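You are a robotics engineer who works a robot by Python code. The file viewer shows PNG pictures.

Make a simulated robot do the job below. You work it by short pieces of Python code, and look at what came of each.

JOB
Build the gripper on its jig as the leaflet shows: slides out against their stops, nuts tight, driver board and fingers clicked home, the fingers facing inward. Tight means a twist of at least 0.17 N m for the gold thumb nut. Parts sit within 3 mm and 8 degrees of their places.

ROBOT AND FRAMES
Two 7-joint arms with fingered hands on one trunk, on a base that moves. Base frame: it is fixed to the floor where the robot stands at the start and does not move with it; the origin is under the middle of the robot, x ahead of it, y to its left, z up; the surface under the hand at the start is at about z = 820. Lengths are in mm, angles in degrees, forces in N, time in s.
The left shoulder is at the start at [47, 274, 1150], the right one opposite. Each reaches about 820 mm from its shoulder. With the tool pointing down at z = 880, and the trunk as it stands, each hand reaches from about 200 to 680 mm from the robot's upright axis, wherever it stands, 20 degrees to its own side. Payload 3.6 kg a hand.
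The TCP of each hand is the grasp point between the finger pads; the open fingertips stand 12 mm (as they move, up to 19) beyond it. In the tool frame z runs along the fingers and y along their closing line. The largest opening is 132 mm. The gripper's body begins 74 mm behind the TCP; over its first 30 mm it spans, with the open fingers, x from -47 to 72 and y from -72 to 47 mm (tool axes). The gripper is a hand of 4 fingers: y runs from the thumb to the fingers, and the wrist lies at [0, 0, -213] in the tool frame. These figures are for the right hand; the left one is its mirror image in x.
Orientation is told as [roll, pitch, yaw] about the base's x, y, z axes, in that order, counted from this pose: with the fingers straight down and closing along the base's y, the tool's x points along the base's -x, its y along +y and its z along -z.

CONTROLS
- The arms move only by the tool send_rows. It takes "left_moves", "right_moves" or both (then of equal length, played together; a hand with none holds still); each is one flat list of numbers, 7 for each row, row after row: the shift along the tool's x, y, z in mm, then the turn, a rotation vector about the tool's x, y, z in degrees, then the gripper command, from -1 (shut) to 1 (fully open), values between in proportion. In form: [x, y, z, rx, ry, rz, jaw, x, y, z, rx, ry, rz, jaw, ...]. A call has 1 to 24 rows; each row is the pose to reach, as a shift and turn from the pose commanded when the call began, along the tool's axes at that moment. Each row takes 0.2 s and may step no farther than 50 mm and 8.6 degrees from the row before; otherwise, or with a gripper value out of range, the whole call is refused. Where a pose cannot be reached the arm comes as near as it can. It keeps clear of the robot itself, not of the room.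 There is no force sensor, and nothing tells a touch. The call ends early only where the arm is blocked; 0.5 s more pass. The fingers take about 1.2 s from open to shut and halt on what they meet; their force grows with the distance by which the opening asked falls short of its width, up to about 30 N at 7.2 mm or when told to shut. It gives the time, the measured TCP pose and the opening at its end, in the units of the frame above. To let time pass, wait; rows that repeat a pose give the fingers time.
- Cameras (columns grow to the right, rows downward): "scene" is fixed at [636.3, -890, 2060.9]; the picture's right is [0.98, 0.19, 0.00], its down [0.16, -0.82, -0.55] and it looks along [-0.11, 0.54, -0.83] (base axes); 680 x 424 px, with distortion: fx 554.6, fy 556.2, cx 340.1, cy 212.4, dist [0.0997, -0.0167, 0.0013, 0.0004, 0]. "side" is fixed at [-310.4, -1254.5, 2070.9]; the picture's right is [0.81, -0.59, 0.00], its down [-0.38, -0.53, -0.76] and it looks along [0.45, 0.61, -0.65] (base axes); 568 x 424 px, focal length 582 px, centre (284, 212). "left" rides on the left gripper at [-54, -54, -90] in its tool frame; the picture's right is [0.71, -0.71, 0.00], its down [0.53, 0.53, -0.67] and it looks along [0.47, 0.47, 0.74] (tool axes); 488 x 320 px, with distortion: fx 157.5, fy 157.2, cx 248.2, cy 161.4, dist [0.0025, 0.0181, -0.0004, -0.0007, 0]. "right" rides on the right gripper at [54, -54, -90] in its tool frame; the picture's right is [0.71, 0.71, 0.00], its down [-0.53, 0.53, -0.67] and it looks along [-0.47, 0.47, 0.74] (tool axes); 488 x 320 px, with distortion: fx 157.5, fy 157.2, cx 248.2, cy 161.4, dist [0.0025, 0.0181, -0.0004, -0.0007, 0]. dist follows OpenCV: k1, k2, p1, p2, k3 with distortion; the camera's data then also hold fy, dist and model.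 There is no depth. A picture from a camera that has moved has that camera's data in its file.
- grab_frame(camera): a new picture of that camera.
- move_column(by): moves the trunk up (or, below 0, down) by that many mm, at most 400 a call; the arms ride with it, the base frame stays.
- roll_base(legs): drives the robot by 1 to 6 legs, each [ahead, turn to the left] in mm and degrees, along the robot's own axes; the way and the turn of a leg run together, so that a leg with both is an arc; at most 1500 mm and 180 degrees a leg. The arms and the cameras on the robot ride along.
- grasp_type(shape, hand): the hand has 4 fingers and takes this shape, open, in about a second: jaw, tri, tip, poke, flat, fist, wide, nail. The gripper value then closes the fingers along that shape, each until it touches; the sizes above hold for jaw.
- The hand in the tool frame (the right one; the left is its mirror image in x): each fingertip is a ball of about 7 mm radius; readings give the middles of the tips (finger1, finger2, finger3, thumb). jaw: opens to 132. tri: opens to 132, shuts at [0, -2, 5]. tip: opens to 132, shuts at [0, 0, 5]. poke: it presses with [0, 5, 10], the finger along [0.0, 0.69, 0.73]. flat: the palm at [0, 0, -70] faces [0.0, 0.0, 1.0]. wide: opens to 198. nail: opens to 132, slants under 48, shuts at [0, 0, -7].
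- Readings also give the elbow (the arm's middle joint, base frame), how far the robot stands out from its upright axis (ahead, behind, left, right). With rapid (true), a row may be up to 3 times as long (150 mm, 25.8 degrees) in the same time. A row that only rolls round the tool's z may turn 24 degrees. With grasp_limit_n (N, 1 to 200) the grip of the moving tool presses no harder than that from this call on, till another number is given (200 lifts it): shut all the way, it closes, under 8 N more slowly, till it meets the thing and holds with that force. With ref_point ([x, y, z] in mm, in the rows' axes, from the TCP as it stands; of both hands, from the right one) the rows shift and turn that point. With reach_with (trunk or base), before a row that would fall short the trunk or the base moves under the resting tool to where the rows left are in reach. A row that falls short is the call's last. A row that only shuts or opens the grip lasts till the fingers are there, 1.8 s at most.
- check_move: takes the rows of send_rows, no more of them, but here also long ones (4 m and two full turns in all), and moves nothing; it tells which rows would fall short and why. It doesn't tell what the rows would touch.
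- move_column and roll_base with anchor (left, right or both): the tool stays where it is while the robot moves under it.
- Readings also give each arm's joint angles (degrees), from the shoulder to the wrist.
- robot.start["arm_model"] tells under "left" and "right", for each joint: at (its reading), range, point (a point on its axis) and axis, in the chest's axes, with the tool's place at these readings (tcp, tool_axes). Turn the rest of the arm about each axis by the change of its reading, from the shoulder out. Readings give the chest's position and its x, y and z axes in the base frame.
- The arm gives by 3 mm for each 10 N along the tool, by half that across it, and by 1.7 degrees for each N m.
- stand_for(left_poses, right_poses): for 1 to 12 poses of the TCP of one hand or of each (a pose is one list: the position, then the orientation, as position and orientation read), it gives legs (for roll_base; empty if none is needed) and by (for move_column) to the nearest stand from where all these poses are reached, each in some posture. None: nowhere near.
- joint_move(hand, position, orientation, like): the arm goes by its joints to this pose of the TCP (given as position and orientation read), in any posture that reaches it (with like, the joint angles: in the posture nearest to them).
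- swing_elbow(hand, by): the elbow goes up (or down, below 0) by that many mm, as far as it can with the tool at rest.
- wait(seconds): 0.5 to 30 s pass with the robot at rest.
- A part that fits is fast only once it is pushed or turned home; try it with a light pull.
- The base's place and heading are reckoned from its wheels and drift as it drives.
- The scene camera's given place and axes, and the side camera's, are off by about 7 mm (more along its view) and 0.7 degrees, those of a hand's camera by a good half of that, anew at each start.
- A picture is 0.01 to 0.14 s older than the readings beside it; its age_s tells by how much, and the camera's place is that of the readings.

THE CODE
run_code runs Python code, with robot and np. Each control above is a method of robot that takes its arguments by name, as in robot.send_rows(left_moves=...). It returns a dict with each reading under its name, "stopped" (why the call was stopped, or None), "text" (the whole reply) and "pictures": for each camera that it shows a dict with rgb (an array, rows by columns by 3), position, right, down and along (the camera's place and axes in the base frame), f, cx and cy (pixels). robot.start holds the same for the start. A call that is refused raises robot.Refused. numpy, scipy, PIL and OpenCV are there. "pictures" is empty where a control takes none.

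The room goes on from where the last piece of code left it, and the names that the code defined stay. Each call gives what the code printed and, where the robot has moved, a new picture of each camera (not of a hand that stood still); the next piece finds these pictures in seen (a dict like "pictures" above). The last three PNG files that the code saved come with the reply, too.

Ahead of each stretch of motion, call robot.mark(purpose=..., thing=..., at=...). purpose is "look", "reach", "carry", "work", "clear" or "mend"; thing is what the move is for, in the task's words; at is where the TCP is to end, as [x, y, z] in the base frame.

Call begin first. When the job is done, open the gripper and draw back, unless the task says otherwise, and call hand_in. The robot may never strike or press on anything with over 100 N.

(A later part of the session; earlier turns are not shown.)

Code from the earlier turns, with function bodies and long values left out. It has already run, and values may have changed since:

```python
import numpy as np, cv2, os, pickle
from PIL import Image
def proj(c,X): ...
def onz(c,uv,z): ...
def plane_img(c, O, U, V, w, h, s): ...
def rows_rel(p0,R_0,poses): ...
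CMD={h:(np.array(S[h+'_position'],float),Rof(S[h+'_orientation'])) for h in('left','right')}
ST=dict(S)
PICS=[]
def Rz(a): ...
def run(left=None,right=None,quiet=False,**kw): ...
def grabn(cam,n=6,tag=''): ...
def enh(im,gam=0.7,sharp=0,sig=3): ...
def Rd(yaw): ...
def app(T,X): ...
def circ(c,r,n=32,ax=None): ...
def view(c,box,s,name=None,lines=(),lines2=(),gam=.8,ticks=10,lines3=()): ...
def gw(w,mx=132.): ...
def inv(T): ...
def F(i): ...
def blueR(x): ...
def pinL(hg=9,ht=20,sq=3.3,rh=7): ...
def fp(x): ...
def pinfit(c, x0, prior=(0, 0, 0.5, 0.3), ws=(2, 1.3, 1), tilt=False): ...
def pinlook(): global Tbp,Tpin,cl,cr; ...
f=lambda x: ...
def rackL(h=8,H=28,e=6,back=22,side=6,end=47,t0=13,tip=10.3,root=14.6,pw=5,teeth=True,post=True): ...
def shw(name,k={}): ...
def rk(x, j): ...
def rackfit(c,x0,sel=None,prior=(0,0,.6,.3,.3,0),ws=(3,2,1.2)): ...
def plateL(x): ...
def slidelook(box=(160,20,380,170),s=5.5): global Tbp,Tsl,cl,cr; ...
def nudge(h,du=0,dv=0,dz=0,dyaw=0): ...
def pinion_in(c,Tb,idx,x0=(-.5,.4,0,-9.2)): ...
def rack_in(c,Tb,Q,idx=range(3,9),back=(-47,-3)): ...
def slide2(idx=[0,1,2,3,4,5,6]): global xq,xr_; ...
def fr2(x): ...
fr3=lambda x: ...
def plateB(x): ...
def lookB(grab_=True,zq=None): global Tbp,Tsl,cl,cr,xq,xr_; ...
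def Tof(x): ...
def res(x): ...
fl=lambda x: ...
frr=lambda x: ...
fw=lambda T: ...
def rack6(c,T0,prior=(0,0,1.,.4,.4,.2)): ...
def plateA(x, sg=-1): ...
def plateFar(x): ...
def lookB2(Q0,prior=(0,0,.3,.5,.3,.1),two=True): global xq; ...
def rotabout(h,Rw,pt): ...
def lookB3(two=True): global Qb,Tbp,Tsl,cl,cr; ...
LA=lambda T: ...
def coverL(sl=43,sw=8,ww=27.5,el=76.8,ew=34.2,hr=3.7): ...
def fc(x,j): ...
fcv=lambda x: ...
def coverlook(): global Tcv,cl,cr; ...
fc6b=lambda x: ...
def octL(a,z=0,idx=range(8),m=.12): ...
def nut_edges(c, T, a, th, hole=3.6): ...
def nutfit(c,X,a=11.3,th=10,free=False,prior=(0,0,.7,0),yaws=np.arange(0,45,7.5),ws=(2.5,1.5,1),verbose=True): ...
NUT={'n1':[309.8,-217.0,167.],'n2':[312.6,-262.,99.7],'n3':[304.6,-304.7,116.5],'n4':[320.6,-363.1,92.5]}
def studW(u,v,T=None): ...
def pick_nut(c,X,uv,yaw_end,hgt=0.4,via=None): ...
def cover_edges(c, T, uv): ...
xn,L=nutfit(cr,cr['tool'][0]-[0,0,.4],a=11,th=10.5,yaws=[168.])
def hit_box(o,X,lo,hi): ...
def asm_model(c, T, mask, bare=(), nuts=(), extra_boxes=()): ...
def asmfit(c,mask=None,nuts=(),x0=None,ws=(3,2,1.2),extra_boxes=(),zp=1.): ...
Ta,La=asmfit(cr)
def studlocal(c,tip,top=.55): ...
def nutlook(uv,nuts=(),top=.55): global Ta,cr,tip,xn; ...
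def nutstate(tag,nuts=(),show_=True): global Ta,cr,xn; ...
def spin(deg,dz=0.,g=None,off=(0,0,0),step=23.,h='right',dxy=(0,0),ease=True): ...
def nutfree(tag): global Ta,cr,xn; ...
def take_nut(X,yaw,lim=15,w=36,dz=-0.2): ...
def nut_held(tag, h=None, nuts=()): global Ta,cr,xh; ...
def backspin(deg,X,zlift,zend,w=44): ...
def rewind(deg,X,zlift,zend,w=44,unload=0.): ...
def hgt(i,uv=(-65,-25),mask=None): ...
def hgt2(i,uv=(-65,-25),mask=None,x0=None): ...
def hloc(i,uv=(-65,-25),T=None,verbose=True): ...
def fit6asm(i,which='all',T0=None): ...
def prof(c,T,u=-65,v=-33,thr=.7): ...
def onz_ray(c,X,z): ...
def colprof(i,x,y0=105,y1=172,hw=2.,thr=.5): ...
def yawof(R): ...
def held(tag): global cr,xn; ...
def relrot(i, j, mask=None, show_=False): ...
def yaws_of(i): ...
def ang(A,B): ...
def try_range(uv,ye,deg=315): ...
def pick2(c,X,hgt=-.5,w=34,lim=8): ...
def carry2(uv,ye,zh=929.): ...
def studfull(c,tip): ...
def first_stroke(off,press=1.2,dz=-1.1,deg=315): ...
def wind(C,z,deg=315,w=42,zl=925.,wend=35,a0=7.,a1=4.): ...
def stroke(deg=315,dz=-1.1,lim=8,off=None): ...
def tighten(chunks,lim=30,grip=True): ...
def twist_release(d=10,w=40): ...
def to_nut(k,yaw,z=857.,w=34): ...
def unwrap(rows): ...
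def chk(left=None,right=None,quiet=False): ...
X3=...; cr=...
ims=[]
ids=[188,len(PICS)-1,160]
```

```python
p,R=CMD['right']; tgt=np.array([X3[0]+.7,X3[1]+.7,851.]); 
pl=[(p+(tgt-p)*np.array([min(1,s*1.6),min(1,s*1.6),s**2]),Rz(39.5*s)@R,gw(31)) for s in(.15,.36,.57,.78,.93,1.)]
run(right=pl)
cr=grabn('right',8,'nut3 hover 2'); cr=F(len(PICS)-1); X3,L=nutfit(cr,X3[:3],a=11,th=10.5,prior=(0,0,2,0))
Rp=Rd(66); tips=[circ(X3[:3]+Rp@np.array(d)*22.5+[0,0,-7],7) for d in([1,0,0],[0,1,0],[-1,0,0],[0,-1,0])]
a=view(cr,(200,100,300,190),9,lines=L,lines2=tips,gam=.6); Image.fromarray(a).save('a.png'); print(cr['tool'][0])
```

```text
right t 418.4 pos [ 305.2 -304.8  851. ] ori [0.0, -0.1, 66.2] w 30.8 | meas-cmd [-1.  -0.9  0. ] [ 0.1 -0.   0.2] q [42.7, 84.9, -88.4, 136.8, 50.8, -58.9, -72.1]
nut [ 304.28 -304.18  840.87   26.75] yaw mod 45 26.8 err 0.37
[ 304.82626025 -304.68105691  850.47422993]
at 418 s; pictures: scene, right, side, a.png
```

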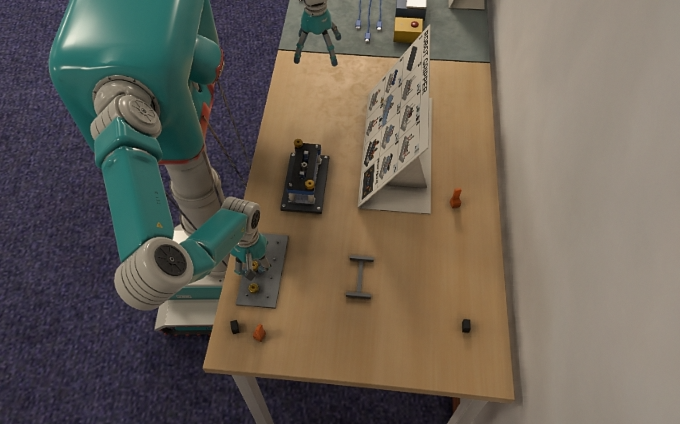

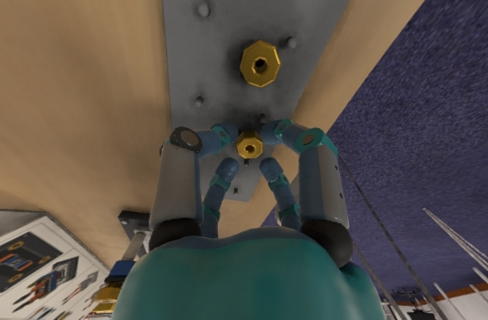

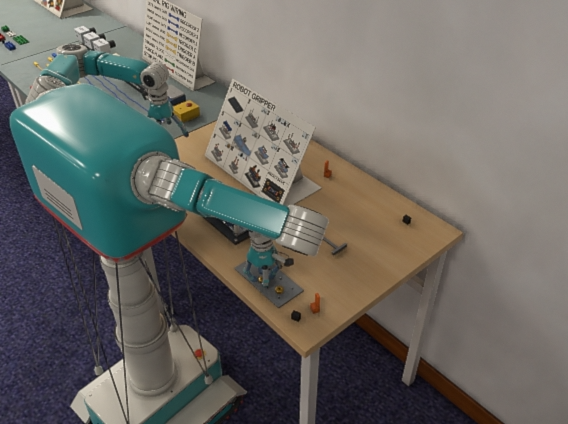

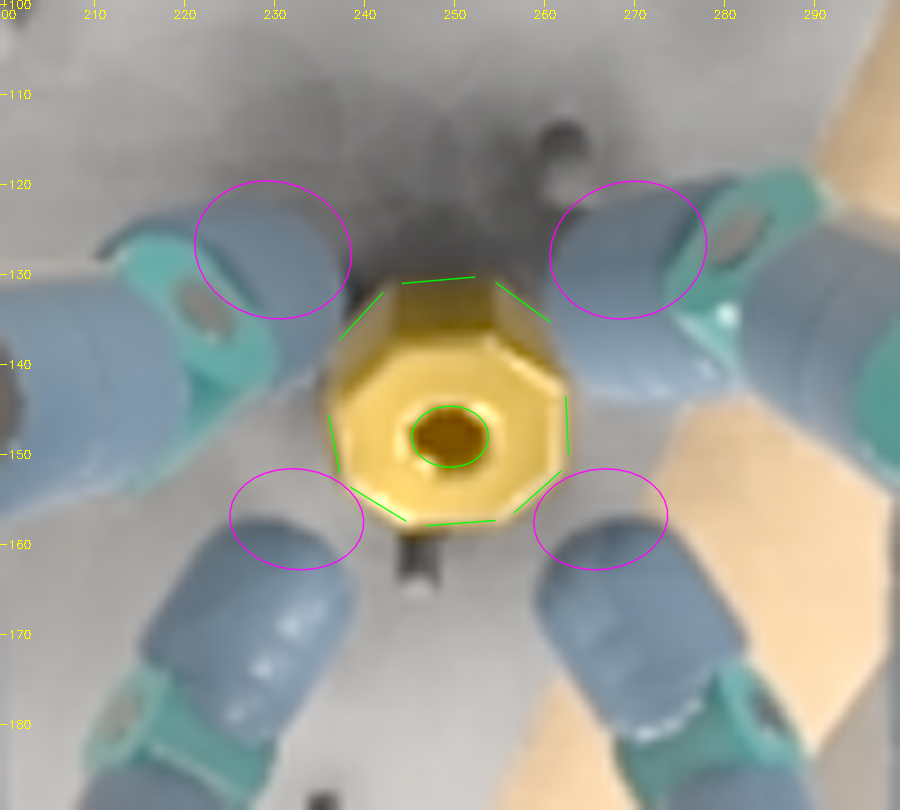

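```python
ok=pick2(cr,[X3[0],X3[1],X3[2],yawof(cr['tool'][1])],hgt=0.,w=31); print(ok)
def try_range(uv,ye,deg=315):
    tip=studW(*uv); p,R=CMD['right']; y0=yawof(R); Y=lambda s:Rd(y0+(ye-y0)*s)
    rows=[(np.array([342,p[1]+25,905]),Y(.2),-1),(np.array([372,-160,944]),Y(.65),-1),(np.array([tip[0],tip[1],946]),Y(1),-1)]
    rows+=[(np.array([tip[0],tip[1],916]),Rd(ye-deg*s),-1) for s in list(np.linspace(0,1,11))+list(np.linspace(.9,0,10))]
    return chk(right=rows,quiet=True)[:150]
for ye in(160,170,180,190): print(ye,try_range((-65,25),ye,360))
```

```text
right t 420.3 pos [ 305.3 -303.7  840.4] ori [0.1, 0.1, 65.9] w 18.3 | meas-cmd [-0.3 -0.3 -1. ] [-0.1  0.1 -0.1] q [41.7, 83.6, -88.8, 135.3, 49.5, -58.3, -71.7]
[[15.7, 0.1, 5.6], [0.0, 16.0, 5.5], [-15.4, 0.1, 5.2], [0.7, -14.7, 5.0]]
True
160 right hand would fall short: row 14, 15 (row 14: joint 6, 7 at its end (1 is at the shoulder); short by 1.0 mm and 21.0 degrees; another posture of th
170 right hand would fall short: row 14, 15 (row 14: joint 6, 7 at its end (1 is at the shoulder); short by 2.0 mm and 11.0 degrees; another posture of th
180 every row is in reach
190 every row is in reach
at 420 s; pictures: scene, right, side
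```

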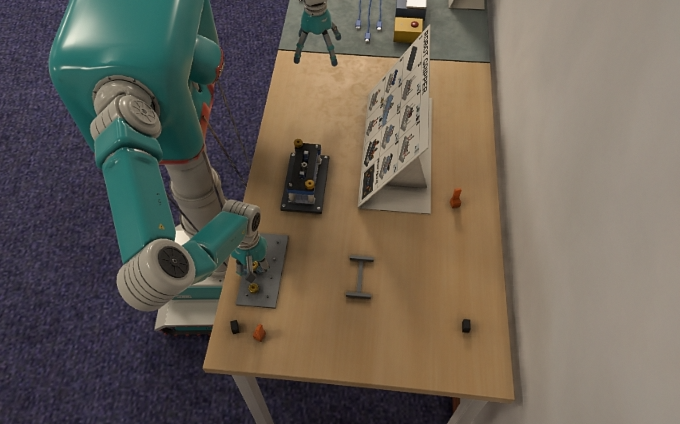

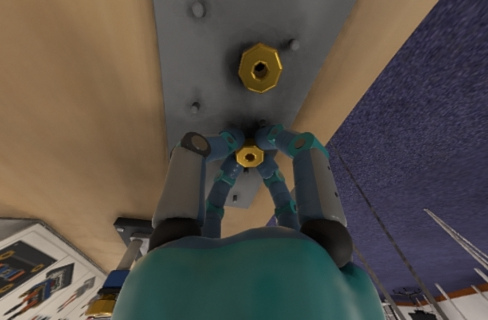

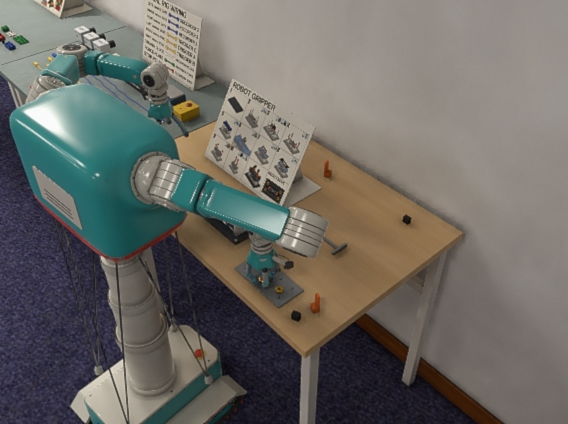

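```python
carry2((-65,25),160.,zh=928.); nutlook((-65,25),nuts=[(-65,-25),(65,25)])
```

```text
20
every row is in reach
right t 424.7 pos [350.6 -94.8 927.5] ori [0.1, -0.1, 159.9] w 17.2 | meas-cmd [-0.9 -1.1 -0.5] [-0.1  0.1 -0.1] q [72.1, 49.3, -88.4, 127.5, 71.3, -75.8, -144.0]
[[15.7, 0.1, 5.6], [0.0, 16.0, 5.5], [-15.4, 0.1, 5.2], [0.7, -14.7, 5.0]]
nut [349.27 -95.64 928.55 161.91] yaw mod 45 26.9 err 0.41
efit [369.87, -26.22, 899.44, 95.17] n 249 / 250 med 0.33 rms 0.44 sd [0.04, 0.07, 0.08, 0.05]
205 tool [349.96 -95.16 927.3 ] stud model [350.83 -93.21 906.84] local [351.02 -93.39 906.84] | stud-nut [  1.76   2.25 -21.7 ]
at 425 s; pictures: scene, right, side, a.png
```

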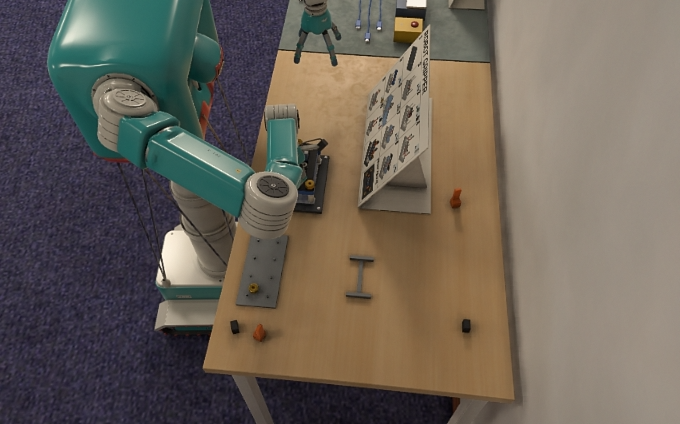

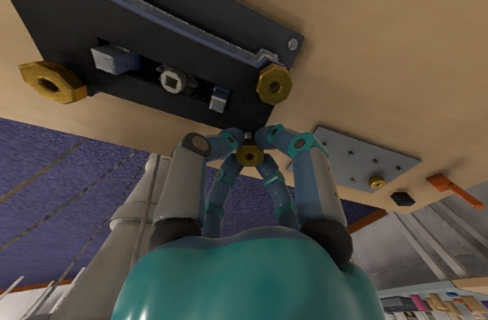

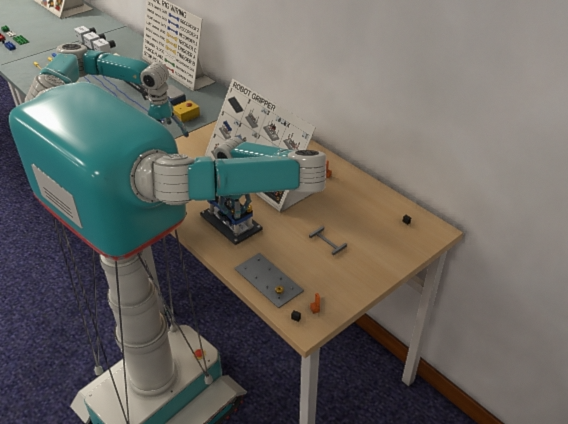

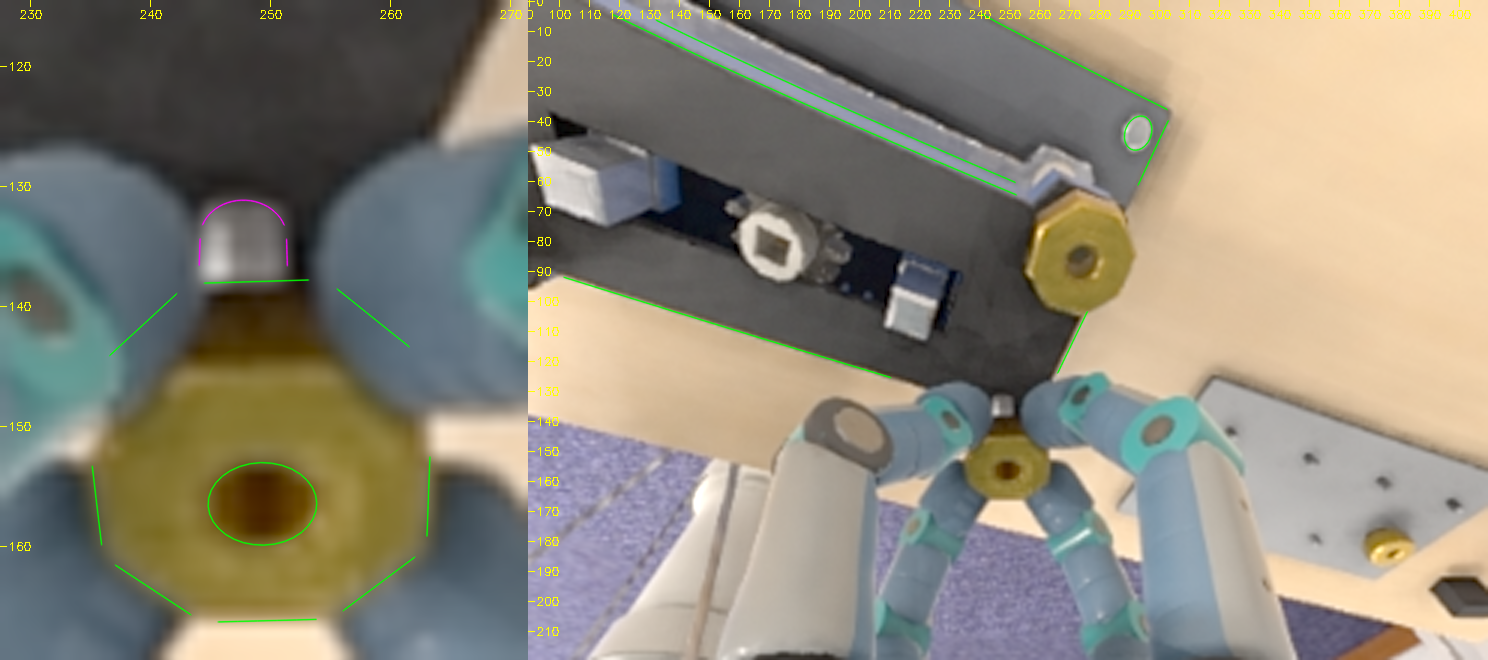

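```python
p,R=CMD['right']; d=np.array([1.1,1.9,0]); run(right=[(p+d*.7+[0,0,-2],R,-1),(p+d+[0,0,-3.8],R,-1)]); nutlook((-65,25),nuts=[(-65,-25),(65,25)],top=.3)
```

```text
right t 425.3 pos [351.6 -92.6 923.2] ori [0.0, -0.1, 159.8] w 17.2 | meas-cmd [-1.  -0.8 -1. ] [ 0.   0.1 -0.2] q [71.8, 48.8, -88.6, 126.8, 71.0, -75.6, -144.1]
nut [351.25 -93.66 925.07 160.71] yaw mod 45 25.7 err 0.39
efit [370.69, -26.06, 899.48, 95.07] n 254 / 254 med 0.43 rms 0.5 sd [0.04, 0.07, 0.08, 0.05]
206 tool [351.89 -93.24 923.76] stud model [351.53 -93.02 906.88] local [351.93 -92.65 906.88] | stud-nut [  0.68   1.01 -18.2 ]
at 425 s; pictures: scene, right, side, a.png
```

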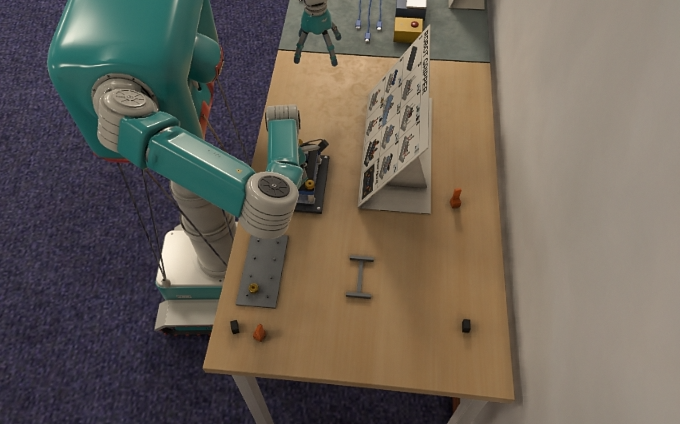

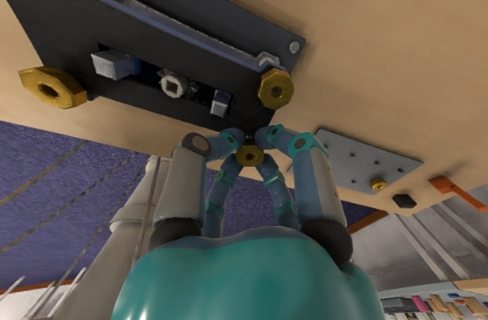

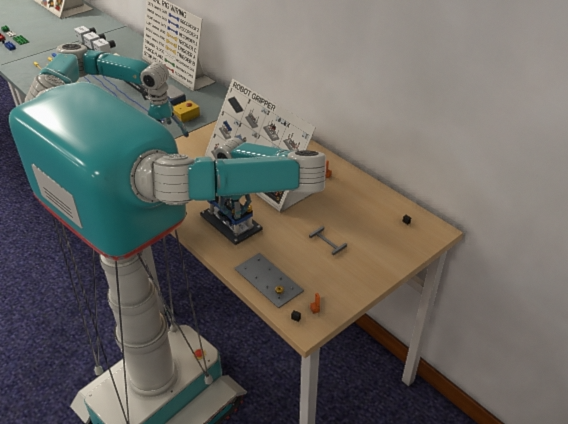

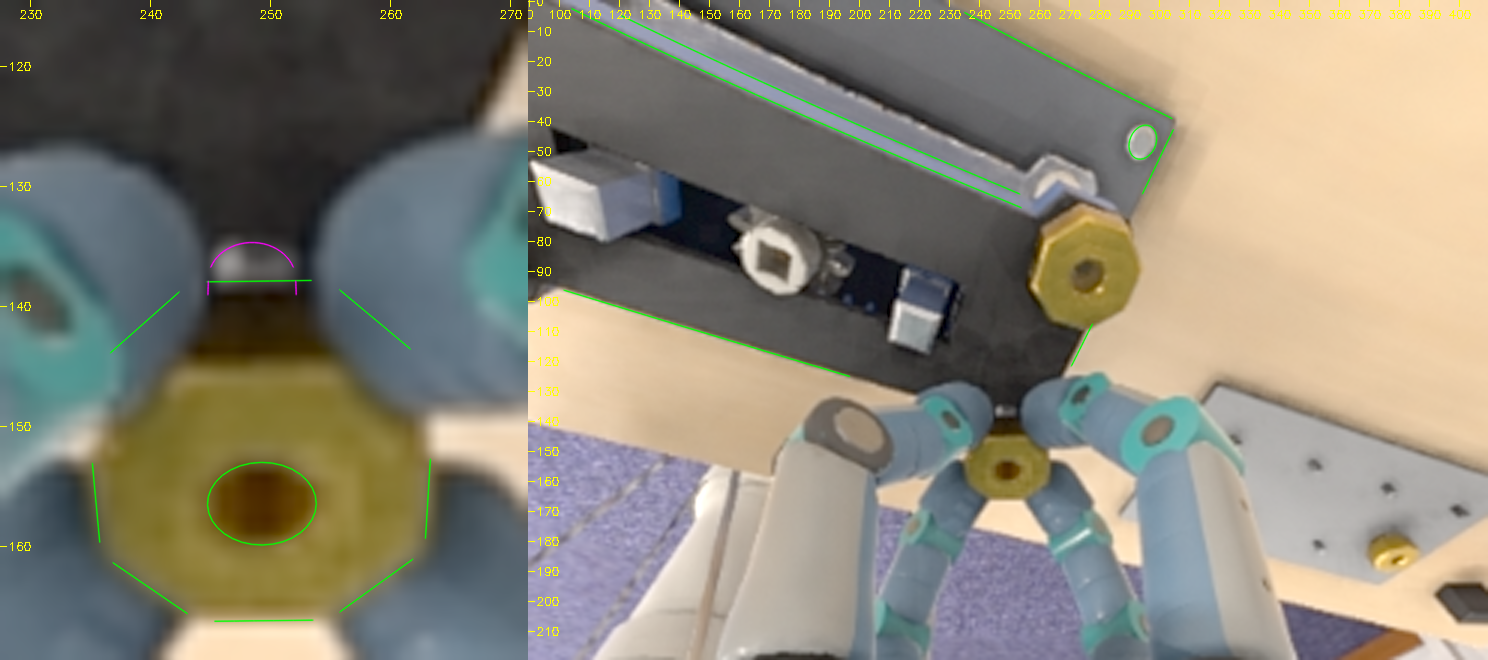

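```python
p,R=CMD['right']; d=np.array([-.2,.45,0]); run(right=[(p+d+[0,0,-1.5],R,-1),(p+d+[0,0,-4],R,-1),(p+d+[0,0,-6.],R,-1)])
nutstate('nut3 on stud',nuts=[(-65,-25),(65,25)],show_=False); h_=app(inv(Ta),xn[:3])[2]; q=proj(cr,[xn[:3]])[0]
if h_<20.4 and abs(q[1]-157.3)<.9:
    robot.mark(purpose='work',thing='gold thumb nut',at=[351.5,-93.,914.])
    first_stroke((.3,.6,0)); held('nut3 stroke 1')
```

```text
right t 426.1 pos [351.7 -92.2 919. ] ori [0.0, -0.1, 159.9] w 17.5 | meas-cmd [-0.7 -0.9  0.8] [ 0.   0.1 -0.1] q [71.5, 48.3, -88.9, 126.1, 70.4, -75.3, -144.2]
nut [351.72 -92.23 922.37 160.96] yaw mod 45 26.0 err 0.47
efit [370.51, -26.65, 899.75, 95.07] n 245 / 250 med 0.34 rms 0.46 sd [0.04, 0.07, 0.07, 0.05]
207 tool [351.75 -92.18 919.69] yaw 159.9 | in assembly frame: tool [-63.62  24.48  19.94] nut [-63.66  24.51  22.62] px [249.24 157.47]
[[14.5, 0.6, 4.4], [0.0, 16.0, 5.5], [-15.4, 0.1, 5.2], [0.7, -14.7, 5.0]]
at 426 s; pictures: scene, right, side
```

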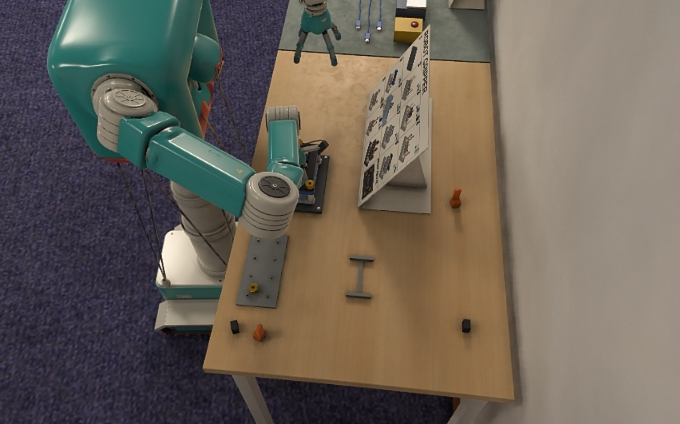

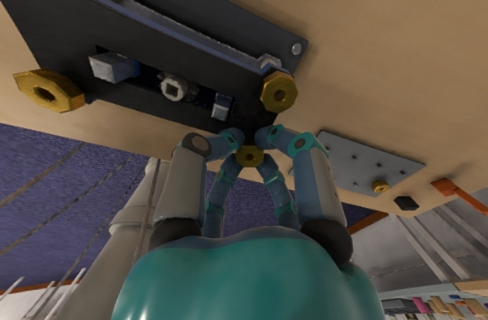

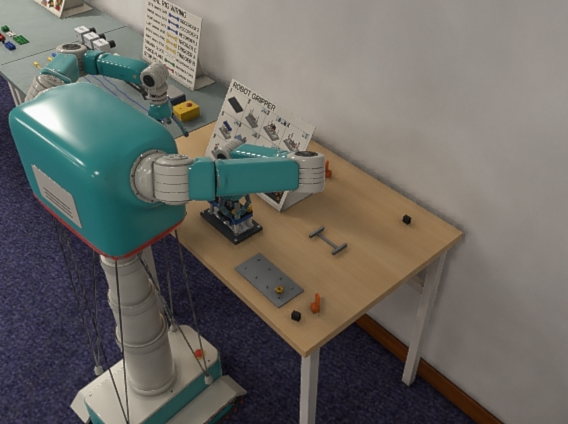

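```python
ims=[]
for i in(205,206,207):
    c=F(i); x1,L1=nutfit(c,[401,-89,915.1],a=11,th=10.5,prior=(0,0,3,0),yaws=[7.],verbose=False)
    x1b,_=nutfit(c,[401,-89,915.1],a=11,th=10.5,prior=(0,0,.05,0),yaws=[7.],verbose=False)
    xh,L=nutfit(c,c['tool'][0]+[0,0,1.4],a=11,th=10.5,prior=(0,0,5,0),yaws=[161.],verbose=False)
    print(i,'nut1',x1.round(2),x1b.round(2),'held',xh.round(2),'diff in u,v',(Rz(-95.2)@(xh[:3]-x1[:3])).round(2),'px',proj(c,[xh[:3]])[0].round(2))
    ims.append(view(c,(228,122,272,172),12,lines=L,gam=.5))
Image.fromarray(np.hstack(ims)).save('a.png')
```

```text
205 nut1 [399.52 -89.86 915.09   8.62] [399.55 -89.84 915.18   8.63] held [349.42 -95.6  928.71 162.6 ] diff in u,v [-1.18 50.41 13.62] px [249.41 157.04]
206 nut1 [400.22 -89.69 915.06   8.74] [400.18 -89.77 914.79   9.24] held [351.34 -93.65 925.17 161.97] diff in u,v [ 0.49 49.05 10.11] px [249.37 157.04]
207 nut1 [400.   -90.1  915.11   9.36] [400.06 -90.08 915.28   8.9 ] held [350.65 -92.73 921.12 161.84] diff in u,v [ 1.85 49.38  6.01] px [249.23 157.57]
at 426 s; pictures: a.png
```

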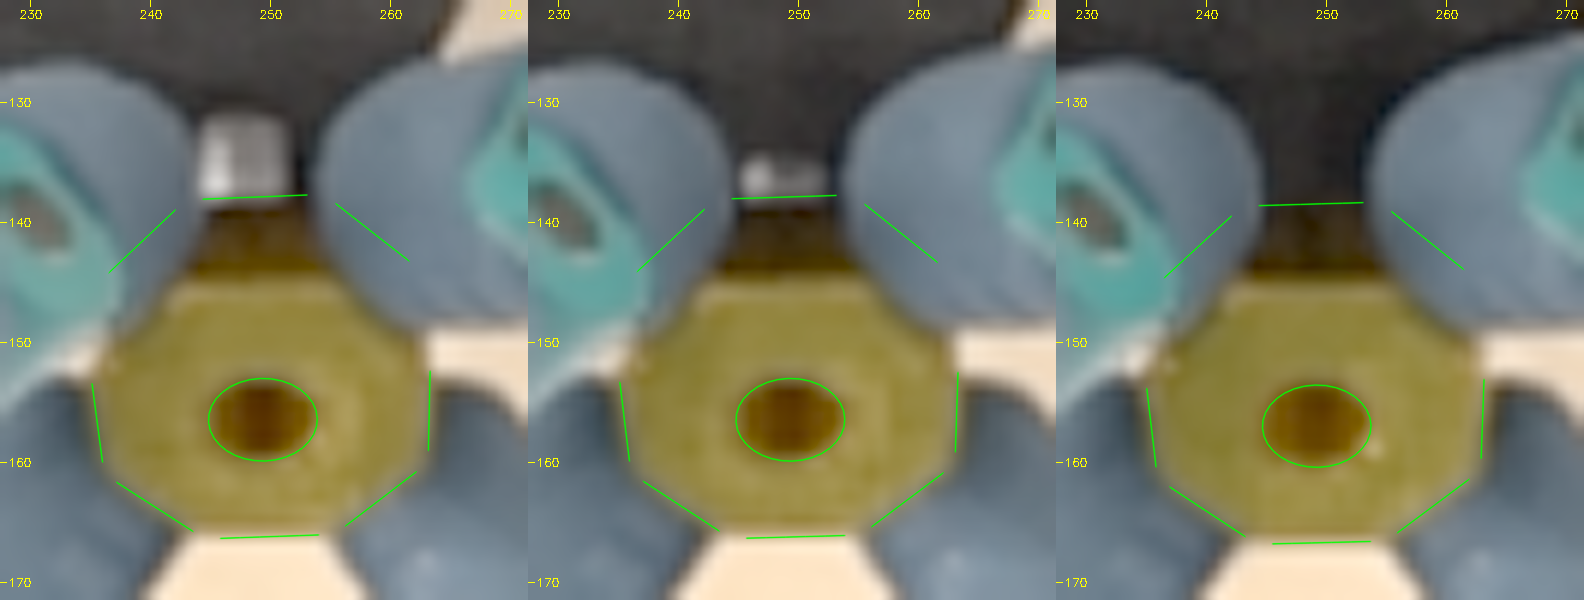

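```python
robot.mark(purpose='work',thing='gold thumb nut',at=[351.5,-93.,914.])
p,R=CMD['right']; rows=spin(-90,-.3,off=(.3,.6,0)); rows=[(q+np.array([-.1,-.7,-1.5])*min(1,(k+1)/2),Rk,g) for k,(q,Rk,g) in enumerate(rows)]
run(right=rows); print(ST['right_fingertips']); held('nut3 quarter turn')
```

```text
right t 427.5 pos [351.5 -92.5 916.4] ori [0.2, 0.0, 70.0] w 17.5 | meas-cmd [-1.6  0.1 -0. ] [ 0.1  0.2 -0. ] q [61.2, 47.3, -78.2, 125.9, 67.2, -84.3, -58.1]
[[16.5, -0.1, 4.6], [0.0, 16.0, 5.5], [-15.4, 0.1, 5.2], [0.7, -14.7, 5.0]]
208 tool [351.56 -92.89 915.94] yaw 70.0 nut [351.28 -93.52 919.04] nut yaw - hand 1.4 px [249.88 157.35]
[(107.2, 1.4), (120.5, 3.3), (127.9, 2.2), (131.2, 1.8), (137.9, 3.9), (147.1, 1.3), (153.5, 4.4), (159.9, 2.8), (161.0, 2.6), (167.2, 1.2)]
at 428 s; pictures: scene, right, side, a.png
```

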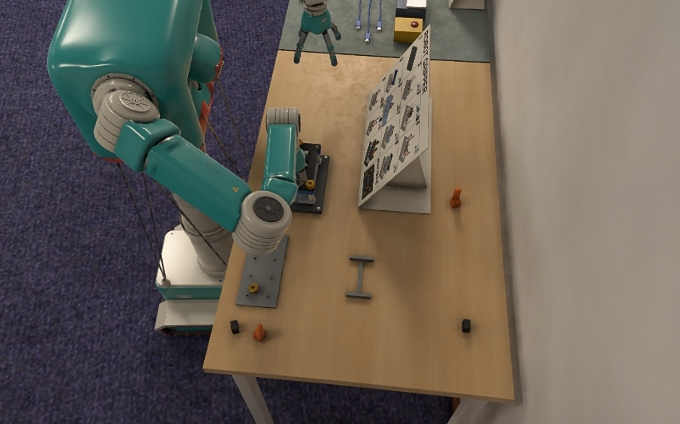

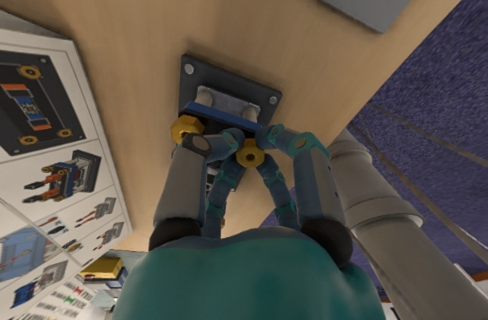

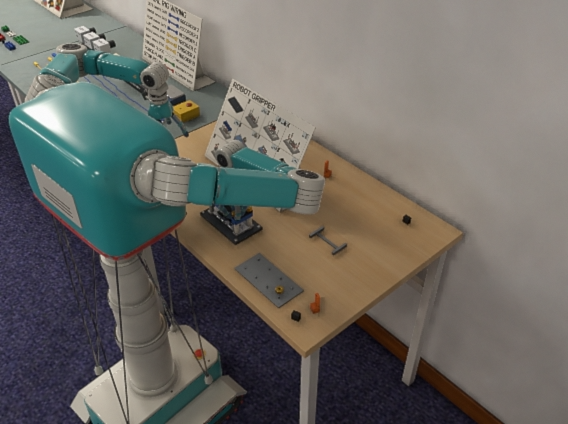

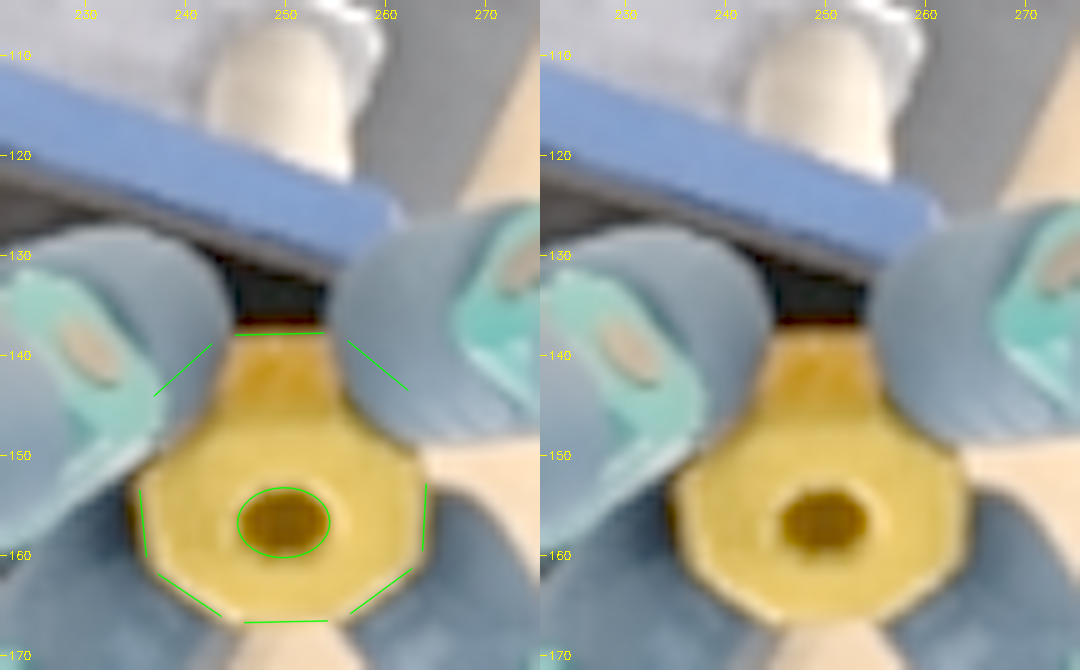

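```python
run(right=spin(-225,-.8,off=(.3,.6,0))); print(ST['right_fingertips']); held('nut3 stroke 1'); print(CMD['right'][0]); im1=view(cr,(222,105,276,172),10,gam=.5)
wind((352.2,-92.8),916.6,deg=316,w=40,a0=5,a1=0); stroke(dz=-.8); held('nut3 stroke 2')
Image.fromarray(np.hstack([im1,view(cr,(222,105,276,172),10,gam=.5)])).save('a.png')
```

```text
right t 430.1 pos [351.7 -94.1 915.5] ori [0.1, -0.2, -155.0] w 17.5 | meas-cmd [-0.2 -1.8 -0.1] [-0.2  0.1  0. ] q [41.2, 39.1, -56.3, 125.3, 57.9, -103.8, 156.9]
[[16.5, -0.1, 4.6], [0.0, 16.0, 5.5], [-15.4, 0.1, 5.2], [0.1, -13.9, 4.4]]
209 tool [351.77 -94.05 915.17] yaw -155.0 nut [352.   -95.01 917.03] nut yaw - hand -0.0 px [249.87 157.54]
[(145.4, 3.3), (153.8, 2.8), (160.0, 2.0), (166.5, 4.9), (168.9, 1.2), (170.3, 2.5)]
[351.87922366 -92.26365795 915.6       ]
right t 435.1 pos [351.3 -93.3 916.6] ori [0.1, 0.0, 161.1] w 33.3 | meas-cmd [-0.9 -0.5  0. ] [-0.1  0.   0.1] q [78.2, 48.2, -96.3, 126.5, 71.9, -69.2, -142.7]
right t 436.7 pos [351.4 -93.6 916.2] ori [0.1, 0.0, 161.0] w 18.3 | meas-cmd [-0.8 -0.8 -0.4] [-0.1  0.   0. ] q [78.1, 48.2, -96.3, 126.5, 71.8, -69.2, -142.7]
[[16.5, -0.6, 5.0], [0.0, 16.1, 4.9], [-15.0, 0.1, 4.9], [0.4, -14.6, 5.2]]
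right t 440.1 pos [352.  -94.  916.2] ori [0.2, -0.2, -154.3] w 17.0 | meas-cmd [-0.2 -1.2  0.4] [-0.3  0.1 -0.3] q [42.1, 39.6, -57.3, 125.3, 58.3, -103.0, 156.8]
[[15.5, 0.0, 5.7], [0.0, 16.1, 4.9], [-16.1, 0.0, 4.5], [0.4, -14.6, 5.2]] change 1.1
210 tool [352.27 -93.89 916.14] yaw -154.4 nut [352.11 -94.2  918.21] nut yaw - hand 0.4 px [249.12 157.27]
[(145.2, 3.7), (153.3, 2.7), (159.5, 3.0), (166.4, 5.3), (167.8, 1.2), (170.3, 2.7), (171.6, 1.0)]
at 440 s; pictures: scene, right, side, a.png
```

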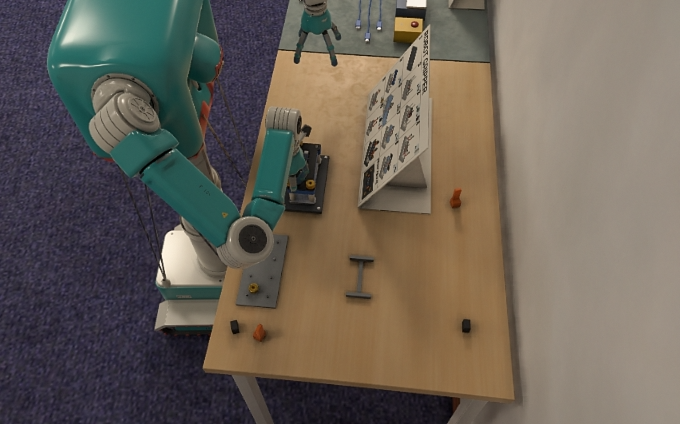

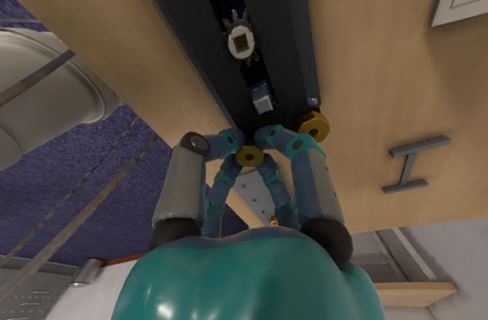

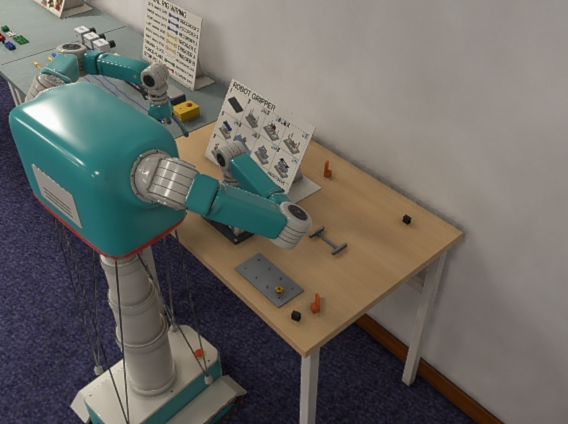

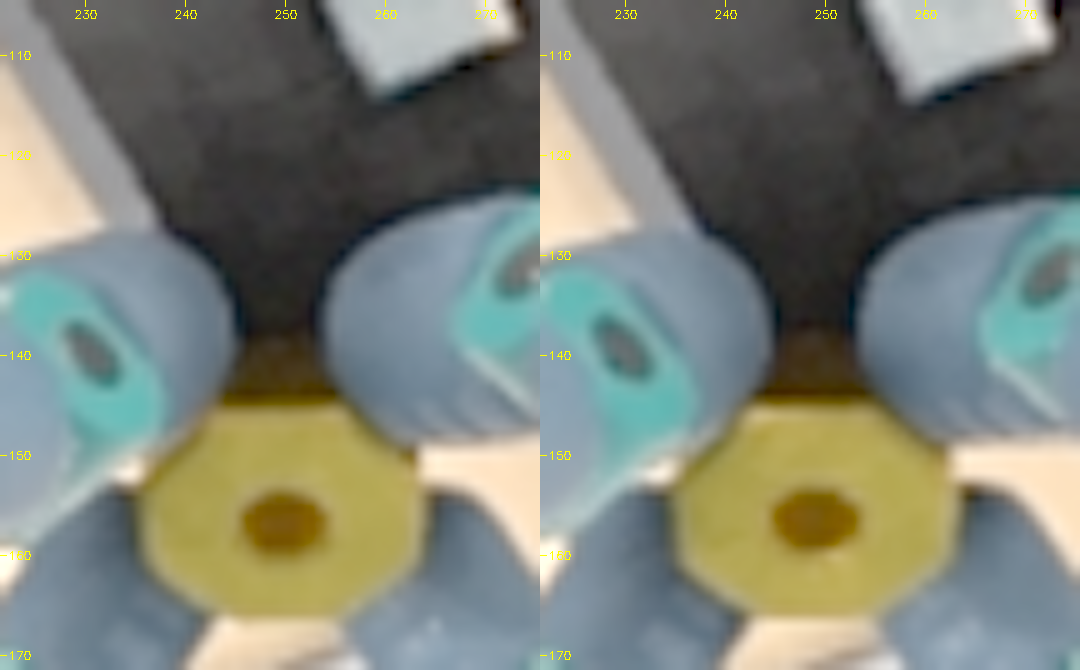

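```python
def relh(i,ref=(400.3,-89.6,915.1),duv=(0.5,49.7),ry=8.):
    c=F(i); x1,_=nutfit(c,ref,a=11,th=10.5,prior=(0,0,5,0),yaws=[ry],verbose=False); yw=yawof(c['tool'][1])
    xh,_=nutfit(c,c['tool'][0]+[0,0,1.4],a=11,th=10.5,prior=(0,0,1,0),yaws=[yw],verbose=False)
    s=x1[:3]+Rz(95.2)@[*duv,0]; o=np.array(c['position']); d=xh[:3]-o; t=((s-o)[:2]@d[:2])/(d[:2]@d[:2]); q=o+t*d
    print(i,'over the tight nut by',round(q[2]-x1[2],2),'cross',np.linalg.norm((q-s)[:2]).round(2))
for i in(207,208,209,210): relh(i)
wind((352.2,-93.),916.,deg=315,w=40,a0=5,a1=0); stroke(dz=-.8); held('nut3 stroke 3'); relh(len(PICS)-1)
wind((352.2,-93.),915.3,deg=315,w=40,a0=5,a1=0); stroke(dz=-.8,lim=30); held('nut3 stroke 4'); relh(len(PICS)-1); print(yaws_of(len(PICS)-1))
```

```text
207 over the tight nut by 5.06 cross 1.17
208 over the tight nut by 3.68 cross 0.28
209 over the tight nut by 3.59 cross 0.57
210 over the tight nut by 3.4 cross 0.09
right t 445.0 pos [352.3 -93.9 916.7] ori [0.2, 0.0, 160.9] w 34.3 | meas-cmd [ 0.1 -0.9  0.7] [-0.2  0.1 -0.1] q [77.5, 47.8, -96.5, 125.8, 71.3, -69.1, -142.9]
right t 446.3 pos [352.4 -93.8 916.5] ori [0.2, 0.0, 160.9] w 15.7 | meas-cmd [ 0.2 -0.8  0.5] [-0.2  0.1 -0.1] q [77.5, 47.8, -96.5, 125.8, 71.2, -69.0, -142.9]
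[[15.2, 0.2, 6.2], [0.1, 16.8, 5.6], [-17.1, 0.4, 5.5], [0.9, -14.9, 6.6]]
right t 449.7 pos [352.2 -92.9 914.4] ori [0.2, -0.2, -154.3] w 15.2 | meas-cmd [ 0.   0.1 -0.8] [-0.3  0.1 -0.3] q [39.9, 38.1, -54.9, 125.2, 56.8, -105.3, 155.1]
[[15.2, -0.1, 4.8], [0.2, 16.6, 5.0], [-17.1, 0.4, 5.5], [-0.6, -13.9, 5.6]] change 1.5
211 tool [351.6  -92.41 914.93] yaw -154.2 nut [351.51 -93.27 916.65] nut yaw - hand 2.8 px [249.44 157.46]
[(145.5, 2.8), (153.7, 2.4), (160.0, 2.0), (166.5, 5.3), (170.5, 2.5)]
211 over the tight nut by 2.34 cross 0.21
right t 454.6 pos [353.1 -92.6 913.1] ori [0.1, 0.5, 161.0] w 33.5 | meas-cmd [ 0.9  0.4 -2.2] [-0.3 -0.4 -0. ] q [77.2, 47.2, -97.4, 125.2, 70.2, -68.6, -142.5]
right t 456.6 pos [352.9 -92.6 913.2] ori [0.1, 0.5, 160.9] w 17.6 | meas-cmd [ 0.7  0.4 -2.1] [-0.3 -0.4 -0.1] q [77.2, 47.2, -97.4, 125.3, 70.2, -68.6, -142.4]
[[14.9, 0.2, 5.0], [-0.1, 15.5, 4.4], [-15.0, -0.3, 4.2], [-0.4, -13.1, 3.5]]
right t 460.0 pos [352.4 -93.  913.3] ori [-0.3, -0.3, -154.3] w 17.7 | meas-cmd [ 0.2  0.  -1.2] [ 0.1  0.4 -0.3] q [40.1, 38.9, -56.4, 124.8, 56.7, -103.1, 155.2]
[[14.9, 0.2, 5.0], [-0.1, 15.5, 4.4], [-15.0, -0.3, 4.2], [-0.4, -13.1, 3.5]] change 0.0
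212 tool [351.73 -92.62 913.38] yaw -154.4 nut [352.08 -93.72 917.46] nut yaw - hand 0.4 px [250.06 159.5 ]
[(147.4, 2.9), (155.6, 4.3), (161.5, 2.6), (168.7, 2.7), (171.3, 2.1)]
212 over the tight nut by 2.21 cross 0.3
(-154.36, -154.0)
at 460 s; pictures: scene, side, a.png
```

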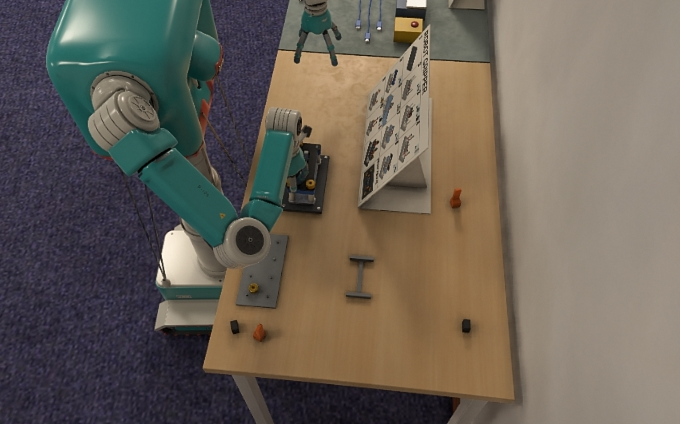

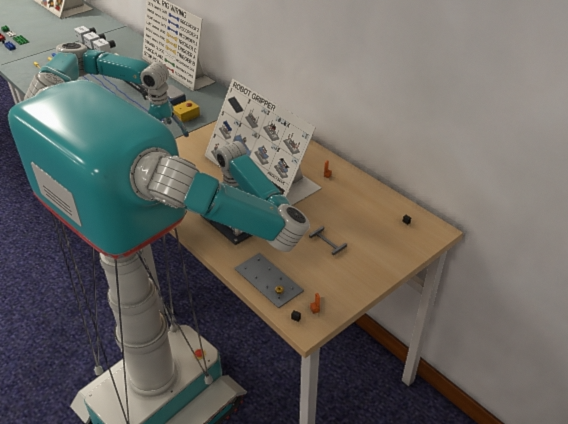

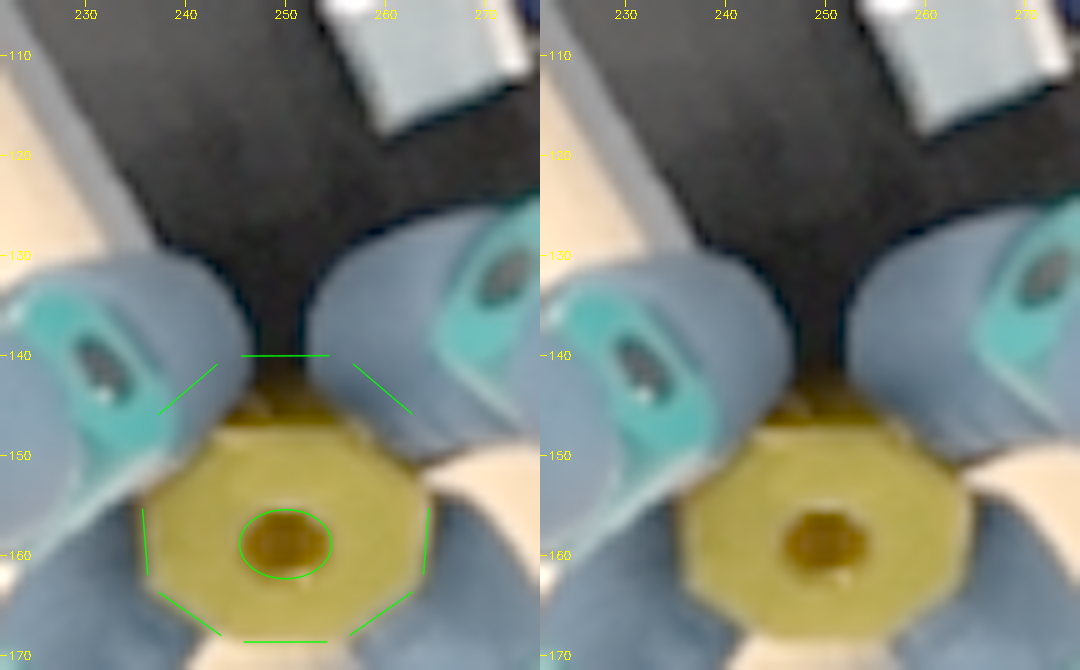

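```python
wind((352.,-93.),915.,deg=315,w=40,a0=5,a1=0); tighten([115,100,100])
```

```text
right t 465.5 pos [351.2 -92.9 913.7] ori [0.2, -0.1, 161.1] w 34.8 | meas-cmd [-0.8  0.1 -1.3] [-0.2  0.2  0.1] q [77.0, 47.3, -97.1, 125.2, 70.6, -68.7, -143.0]
right t 467.4 pos [351.8 -93.  913.2] ori [0.3, -0.1, 161.1] w 17.4 | meas-cmd [-0.2  0.  -1.8] [-0.3  0.2  0.1] q [77.0, 47.2, -97.2, 125.1, 70.5, -68.6, -143.0]
[[14.7, 0.2, 4.5], [-0.2, 16.0, 4.1], [-13.8, -0.3, 5.2], [-0.2, -11.5, 3.5]]
213 tool [351.52 -94.14 914.84] yaw 45.8 nut [350.32 -93.31 917.42] nut yaw - hand 1.7 px [250.7  158.16]
[(105.7, 7.4), (108.5, 2.6), (123.3, 5.5), (131.5, 3.0), (134.9, 1.4), (138.8, 3.6), (148.2, 3.6), (152.2, 1.9), (154.2, 7.5), (161.0, 3.9), (162.2, 5.3), (167.6, 9.7), (169.7, 1.3)]
turned 115 lag -0.24 read -0.1 rel 1.7 [[14.1, -0.4, 4.0], [-0.2, 16.0, 4.1], [-13.8, -0.3, 5.2], [-0.2, -11.5, 3.5]] q7 -32.6
214 tool [350.96 -94.91 913.83] yaw -54.2 nut [351.76 -93.89 916.68] nut yaw - hand 0.6 px [250.63 158.18]
[(105.5, 6.3), (107.2, 3.7), (109.6, 5.1), (123.6, 5.9), (132.1, 2.6), (136.5, 1.1), (138.8, 3.7), (147.0, 1.8), (154.4, 5.3), (160.8, 3.7), (166.2, 1.4), (167.7, 8.1)]
turned 215 lag -0.18 read -0.1 rel 0.6 [[14.1, -0.4, 4.0], [-0.2, 16.0, 4.1], [-13.8, -0.3, 5.2], [-0.2, -11.5, 3.5]] q7 61.9
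215 tool [351.94 -93.35 914.01] yaw -154.1 nut [351.65 -95.62 915.01] nut yaw - hand 4.3 px [249.75 158.2 ]
[(145.9, 1.8), (147.1, 1.7), (154.4, 2.7), (160.8, 1.8), (167.5, 5.2), (169.8, 1.2), (171.3, 2.0)]
turned 315 lag -0.07 read -0.1 rel 4.3 [[12.7, -0.4, 2.7], [-0.6, 13.1, 2.8], [-12.0, -0.2, 3.5], [-0.3, -10.3, 2.7]] q7 155.0
at 473 s; pictures: scene, side, a.png
```

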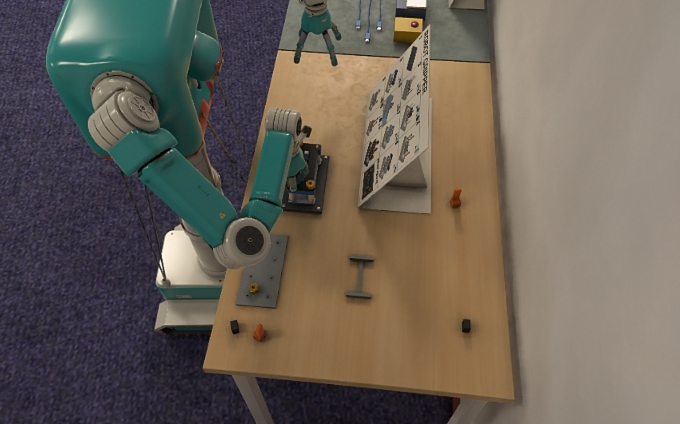

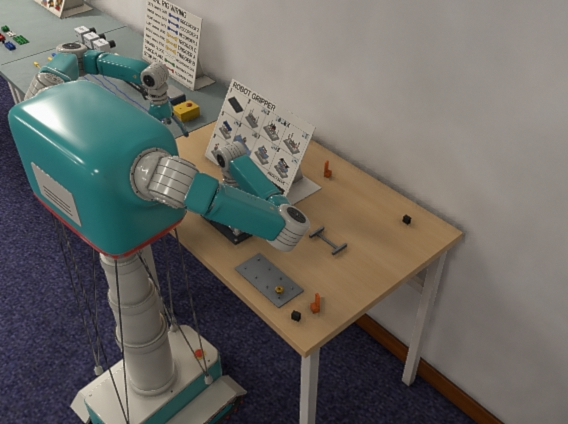

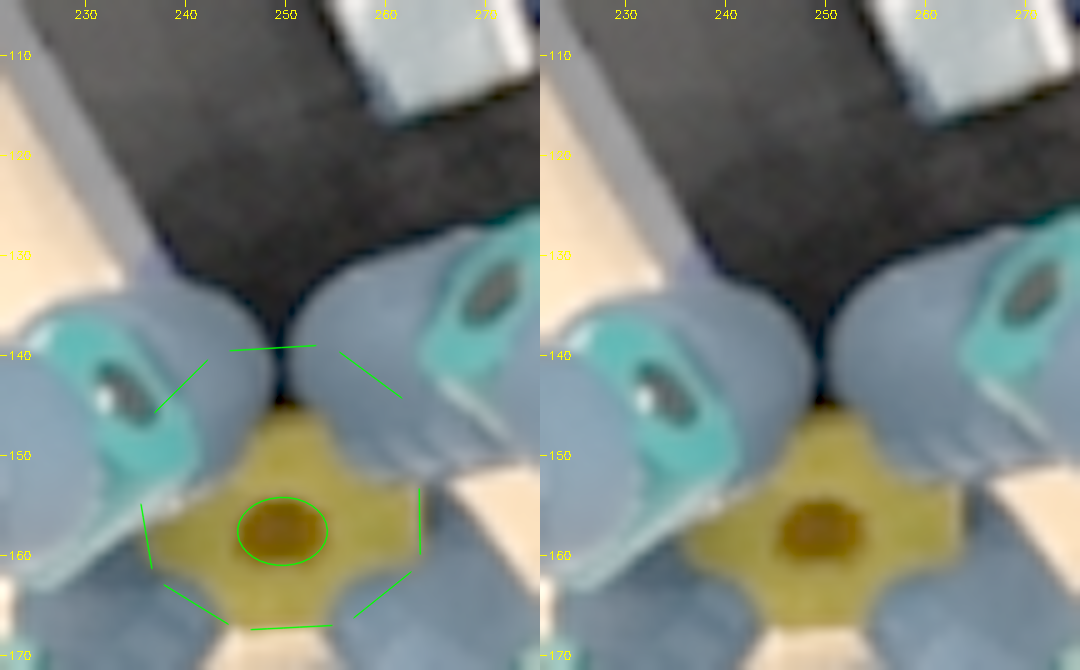

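```python
twist_release(12,w=38)
```

```text
right t 473.7 pos [352.2 -93.3 914.3] ori [0.1, -0.2, -165.7] w 17.4 | meas-cmd [ 0.2 -0.3  0.1] [-0.1  0.2  0.3] q [38.5, 37.6, -54.5, 124.6, 55.5, -105.2, 165.4]
[[11.4, -0.1, 2.2], [-0.4, 12.8, 3.1], [-12.0, -0.2, 3.5], [-0.3, -10.3, 2.7]]
216 tool [351.7  -92.97 914.62] yaw -165.7 nut [351.41 -94.56 916.02] nut yaw - hand 8.5 px [249.9  157.83]
[(115.2, 3.2), (145.8, 1.7), (147.1, 1.5), (154.0, 2.2), (160.4, 2.3), (167.4, 8.2)]
right t 475.8 pos [353.4 -92.9 913.8] ori [0.2, 0.0, -166.0] w 38.7 | meas-cmd [ 1.4  0.1 -0.4] [-0.2 -0.   0. ] q [38.5, 37.6, -54.5, 124.6, 55.3, -105.3, 165.7]
217 tool [352.41 -92.97 913.66] yaw -166.1 nut [351.63 -93.86 915.07] nut yaw - hand 10.3 px [248.92 157.51]
[(115.4, 3.3), (145.4, 4.3), (153.7, 3.2), (160.1, 2.1), (160.8, 2.0), (166.7, 6.0)]
216 217 n 65 rot [ 0.024 -0.208 -0.361] shift [0.15 0.49 0.59] med 0.117 | cmd diff 0.0
(-165.72, -166.0) (-166.09, -166.0) nut yaw 24.3 twist ~ 0.21 0.22
at 476 s; pictures: scene, right, side, a.png
```

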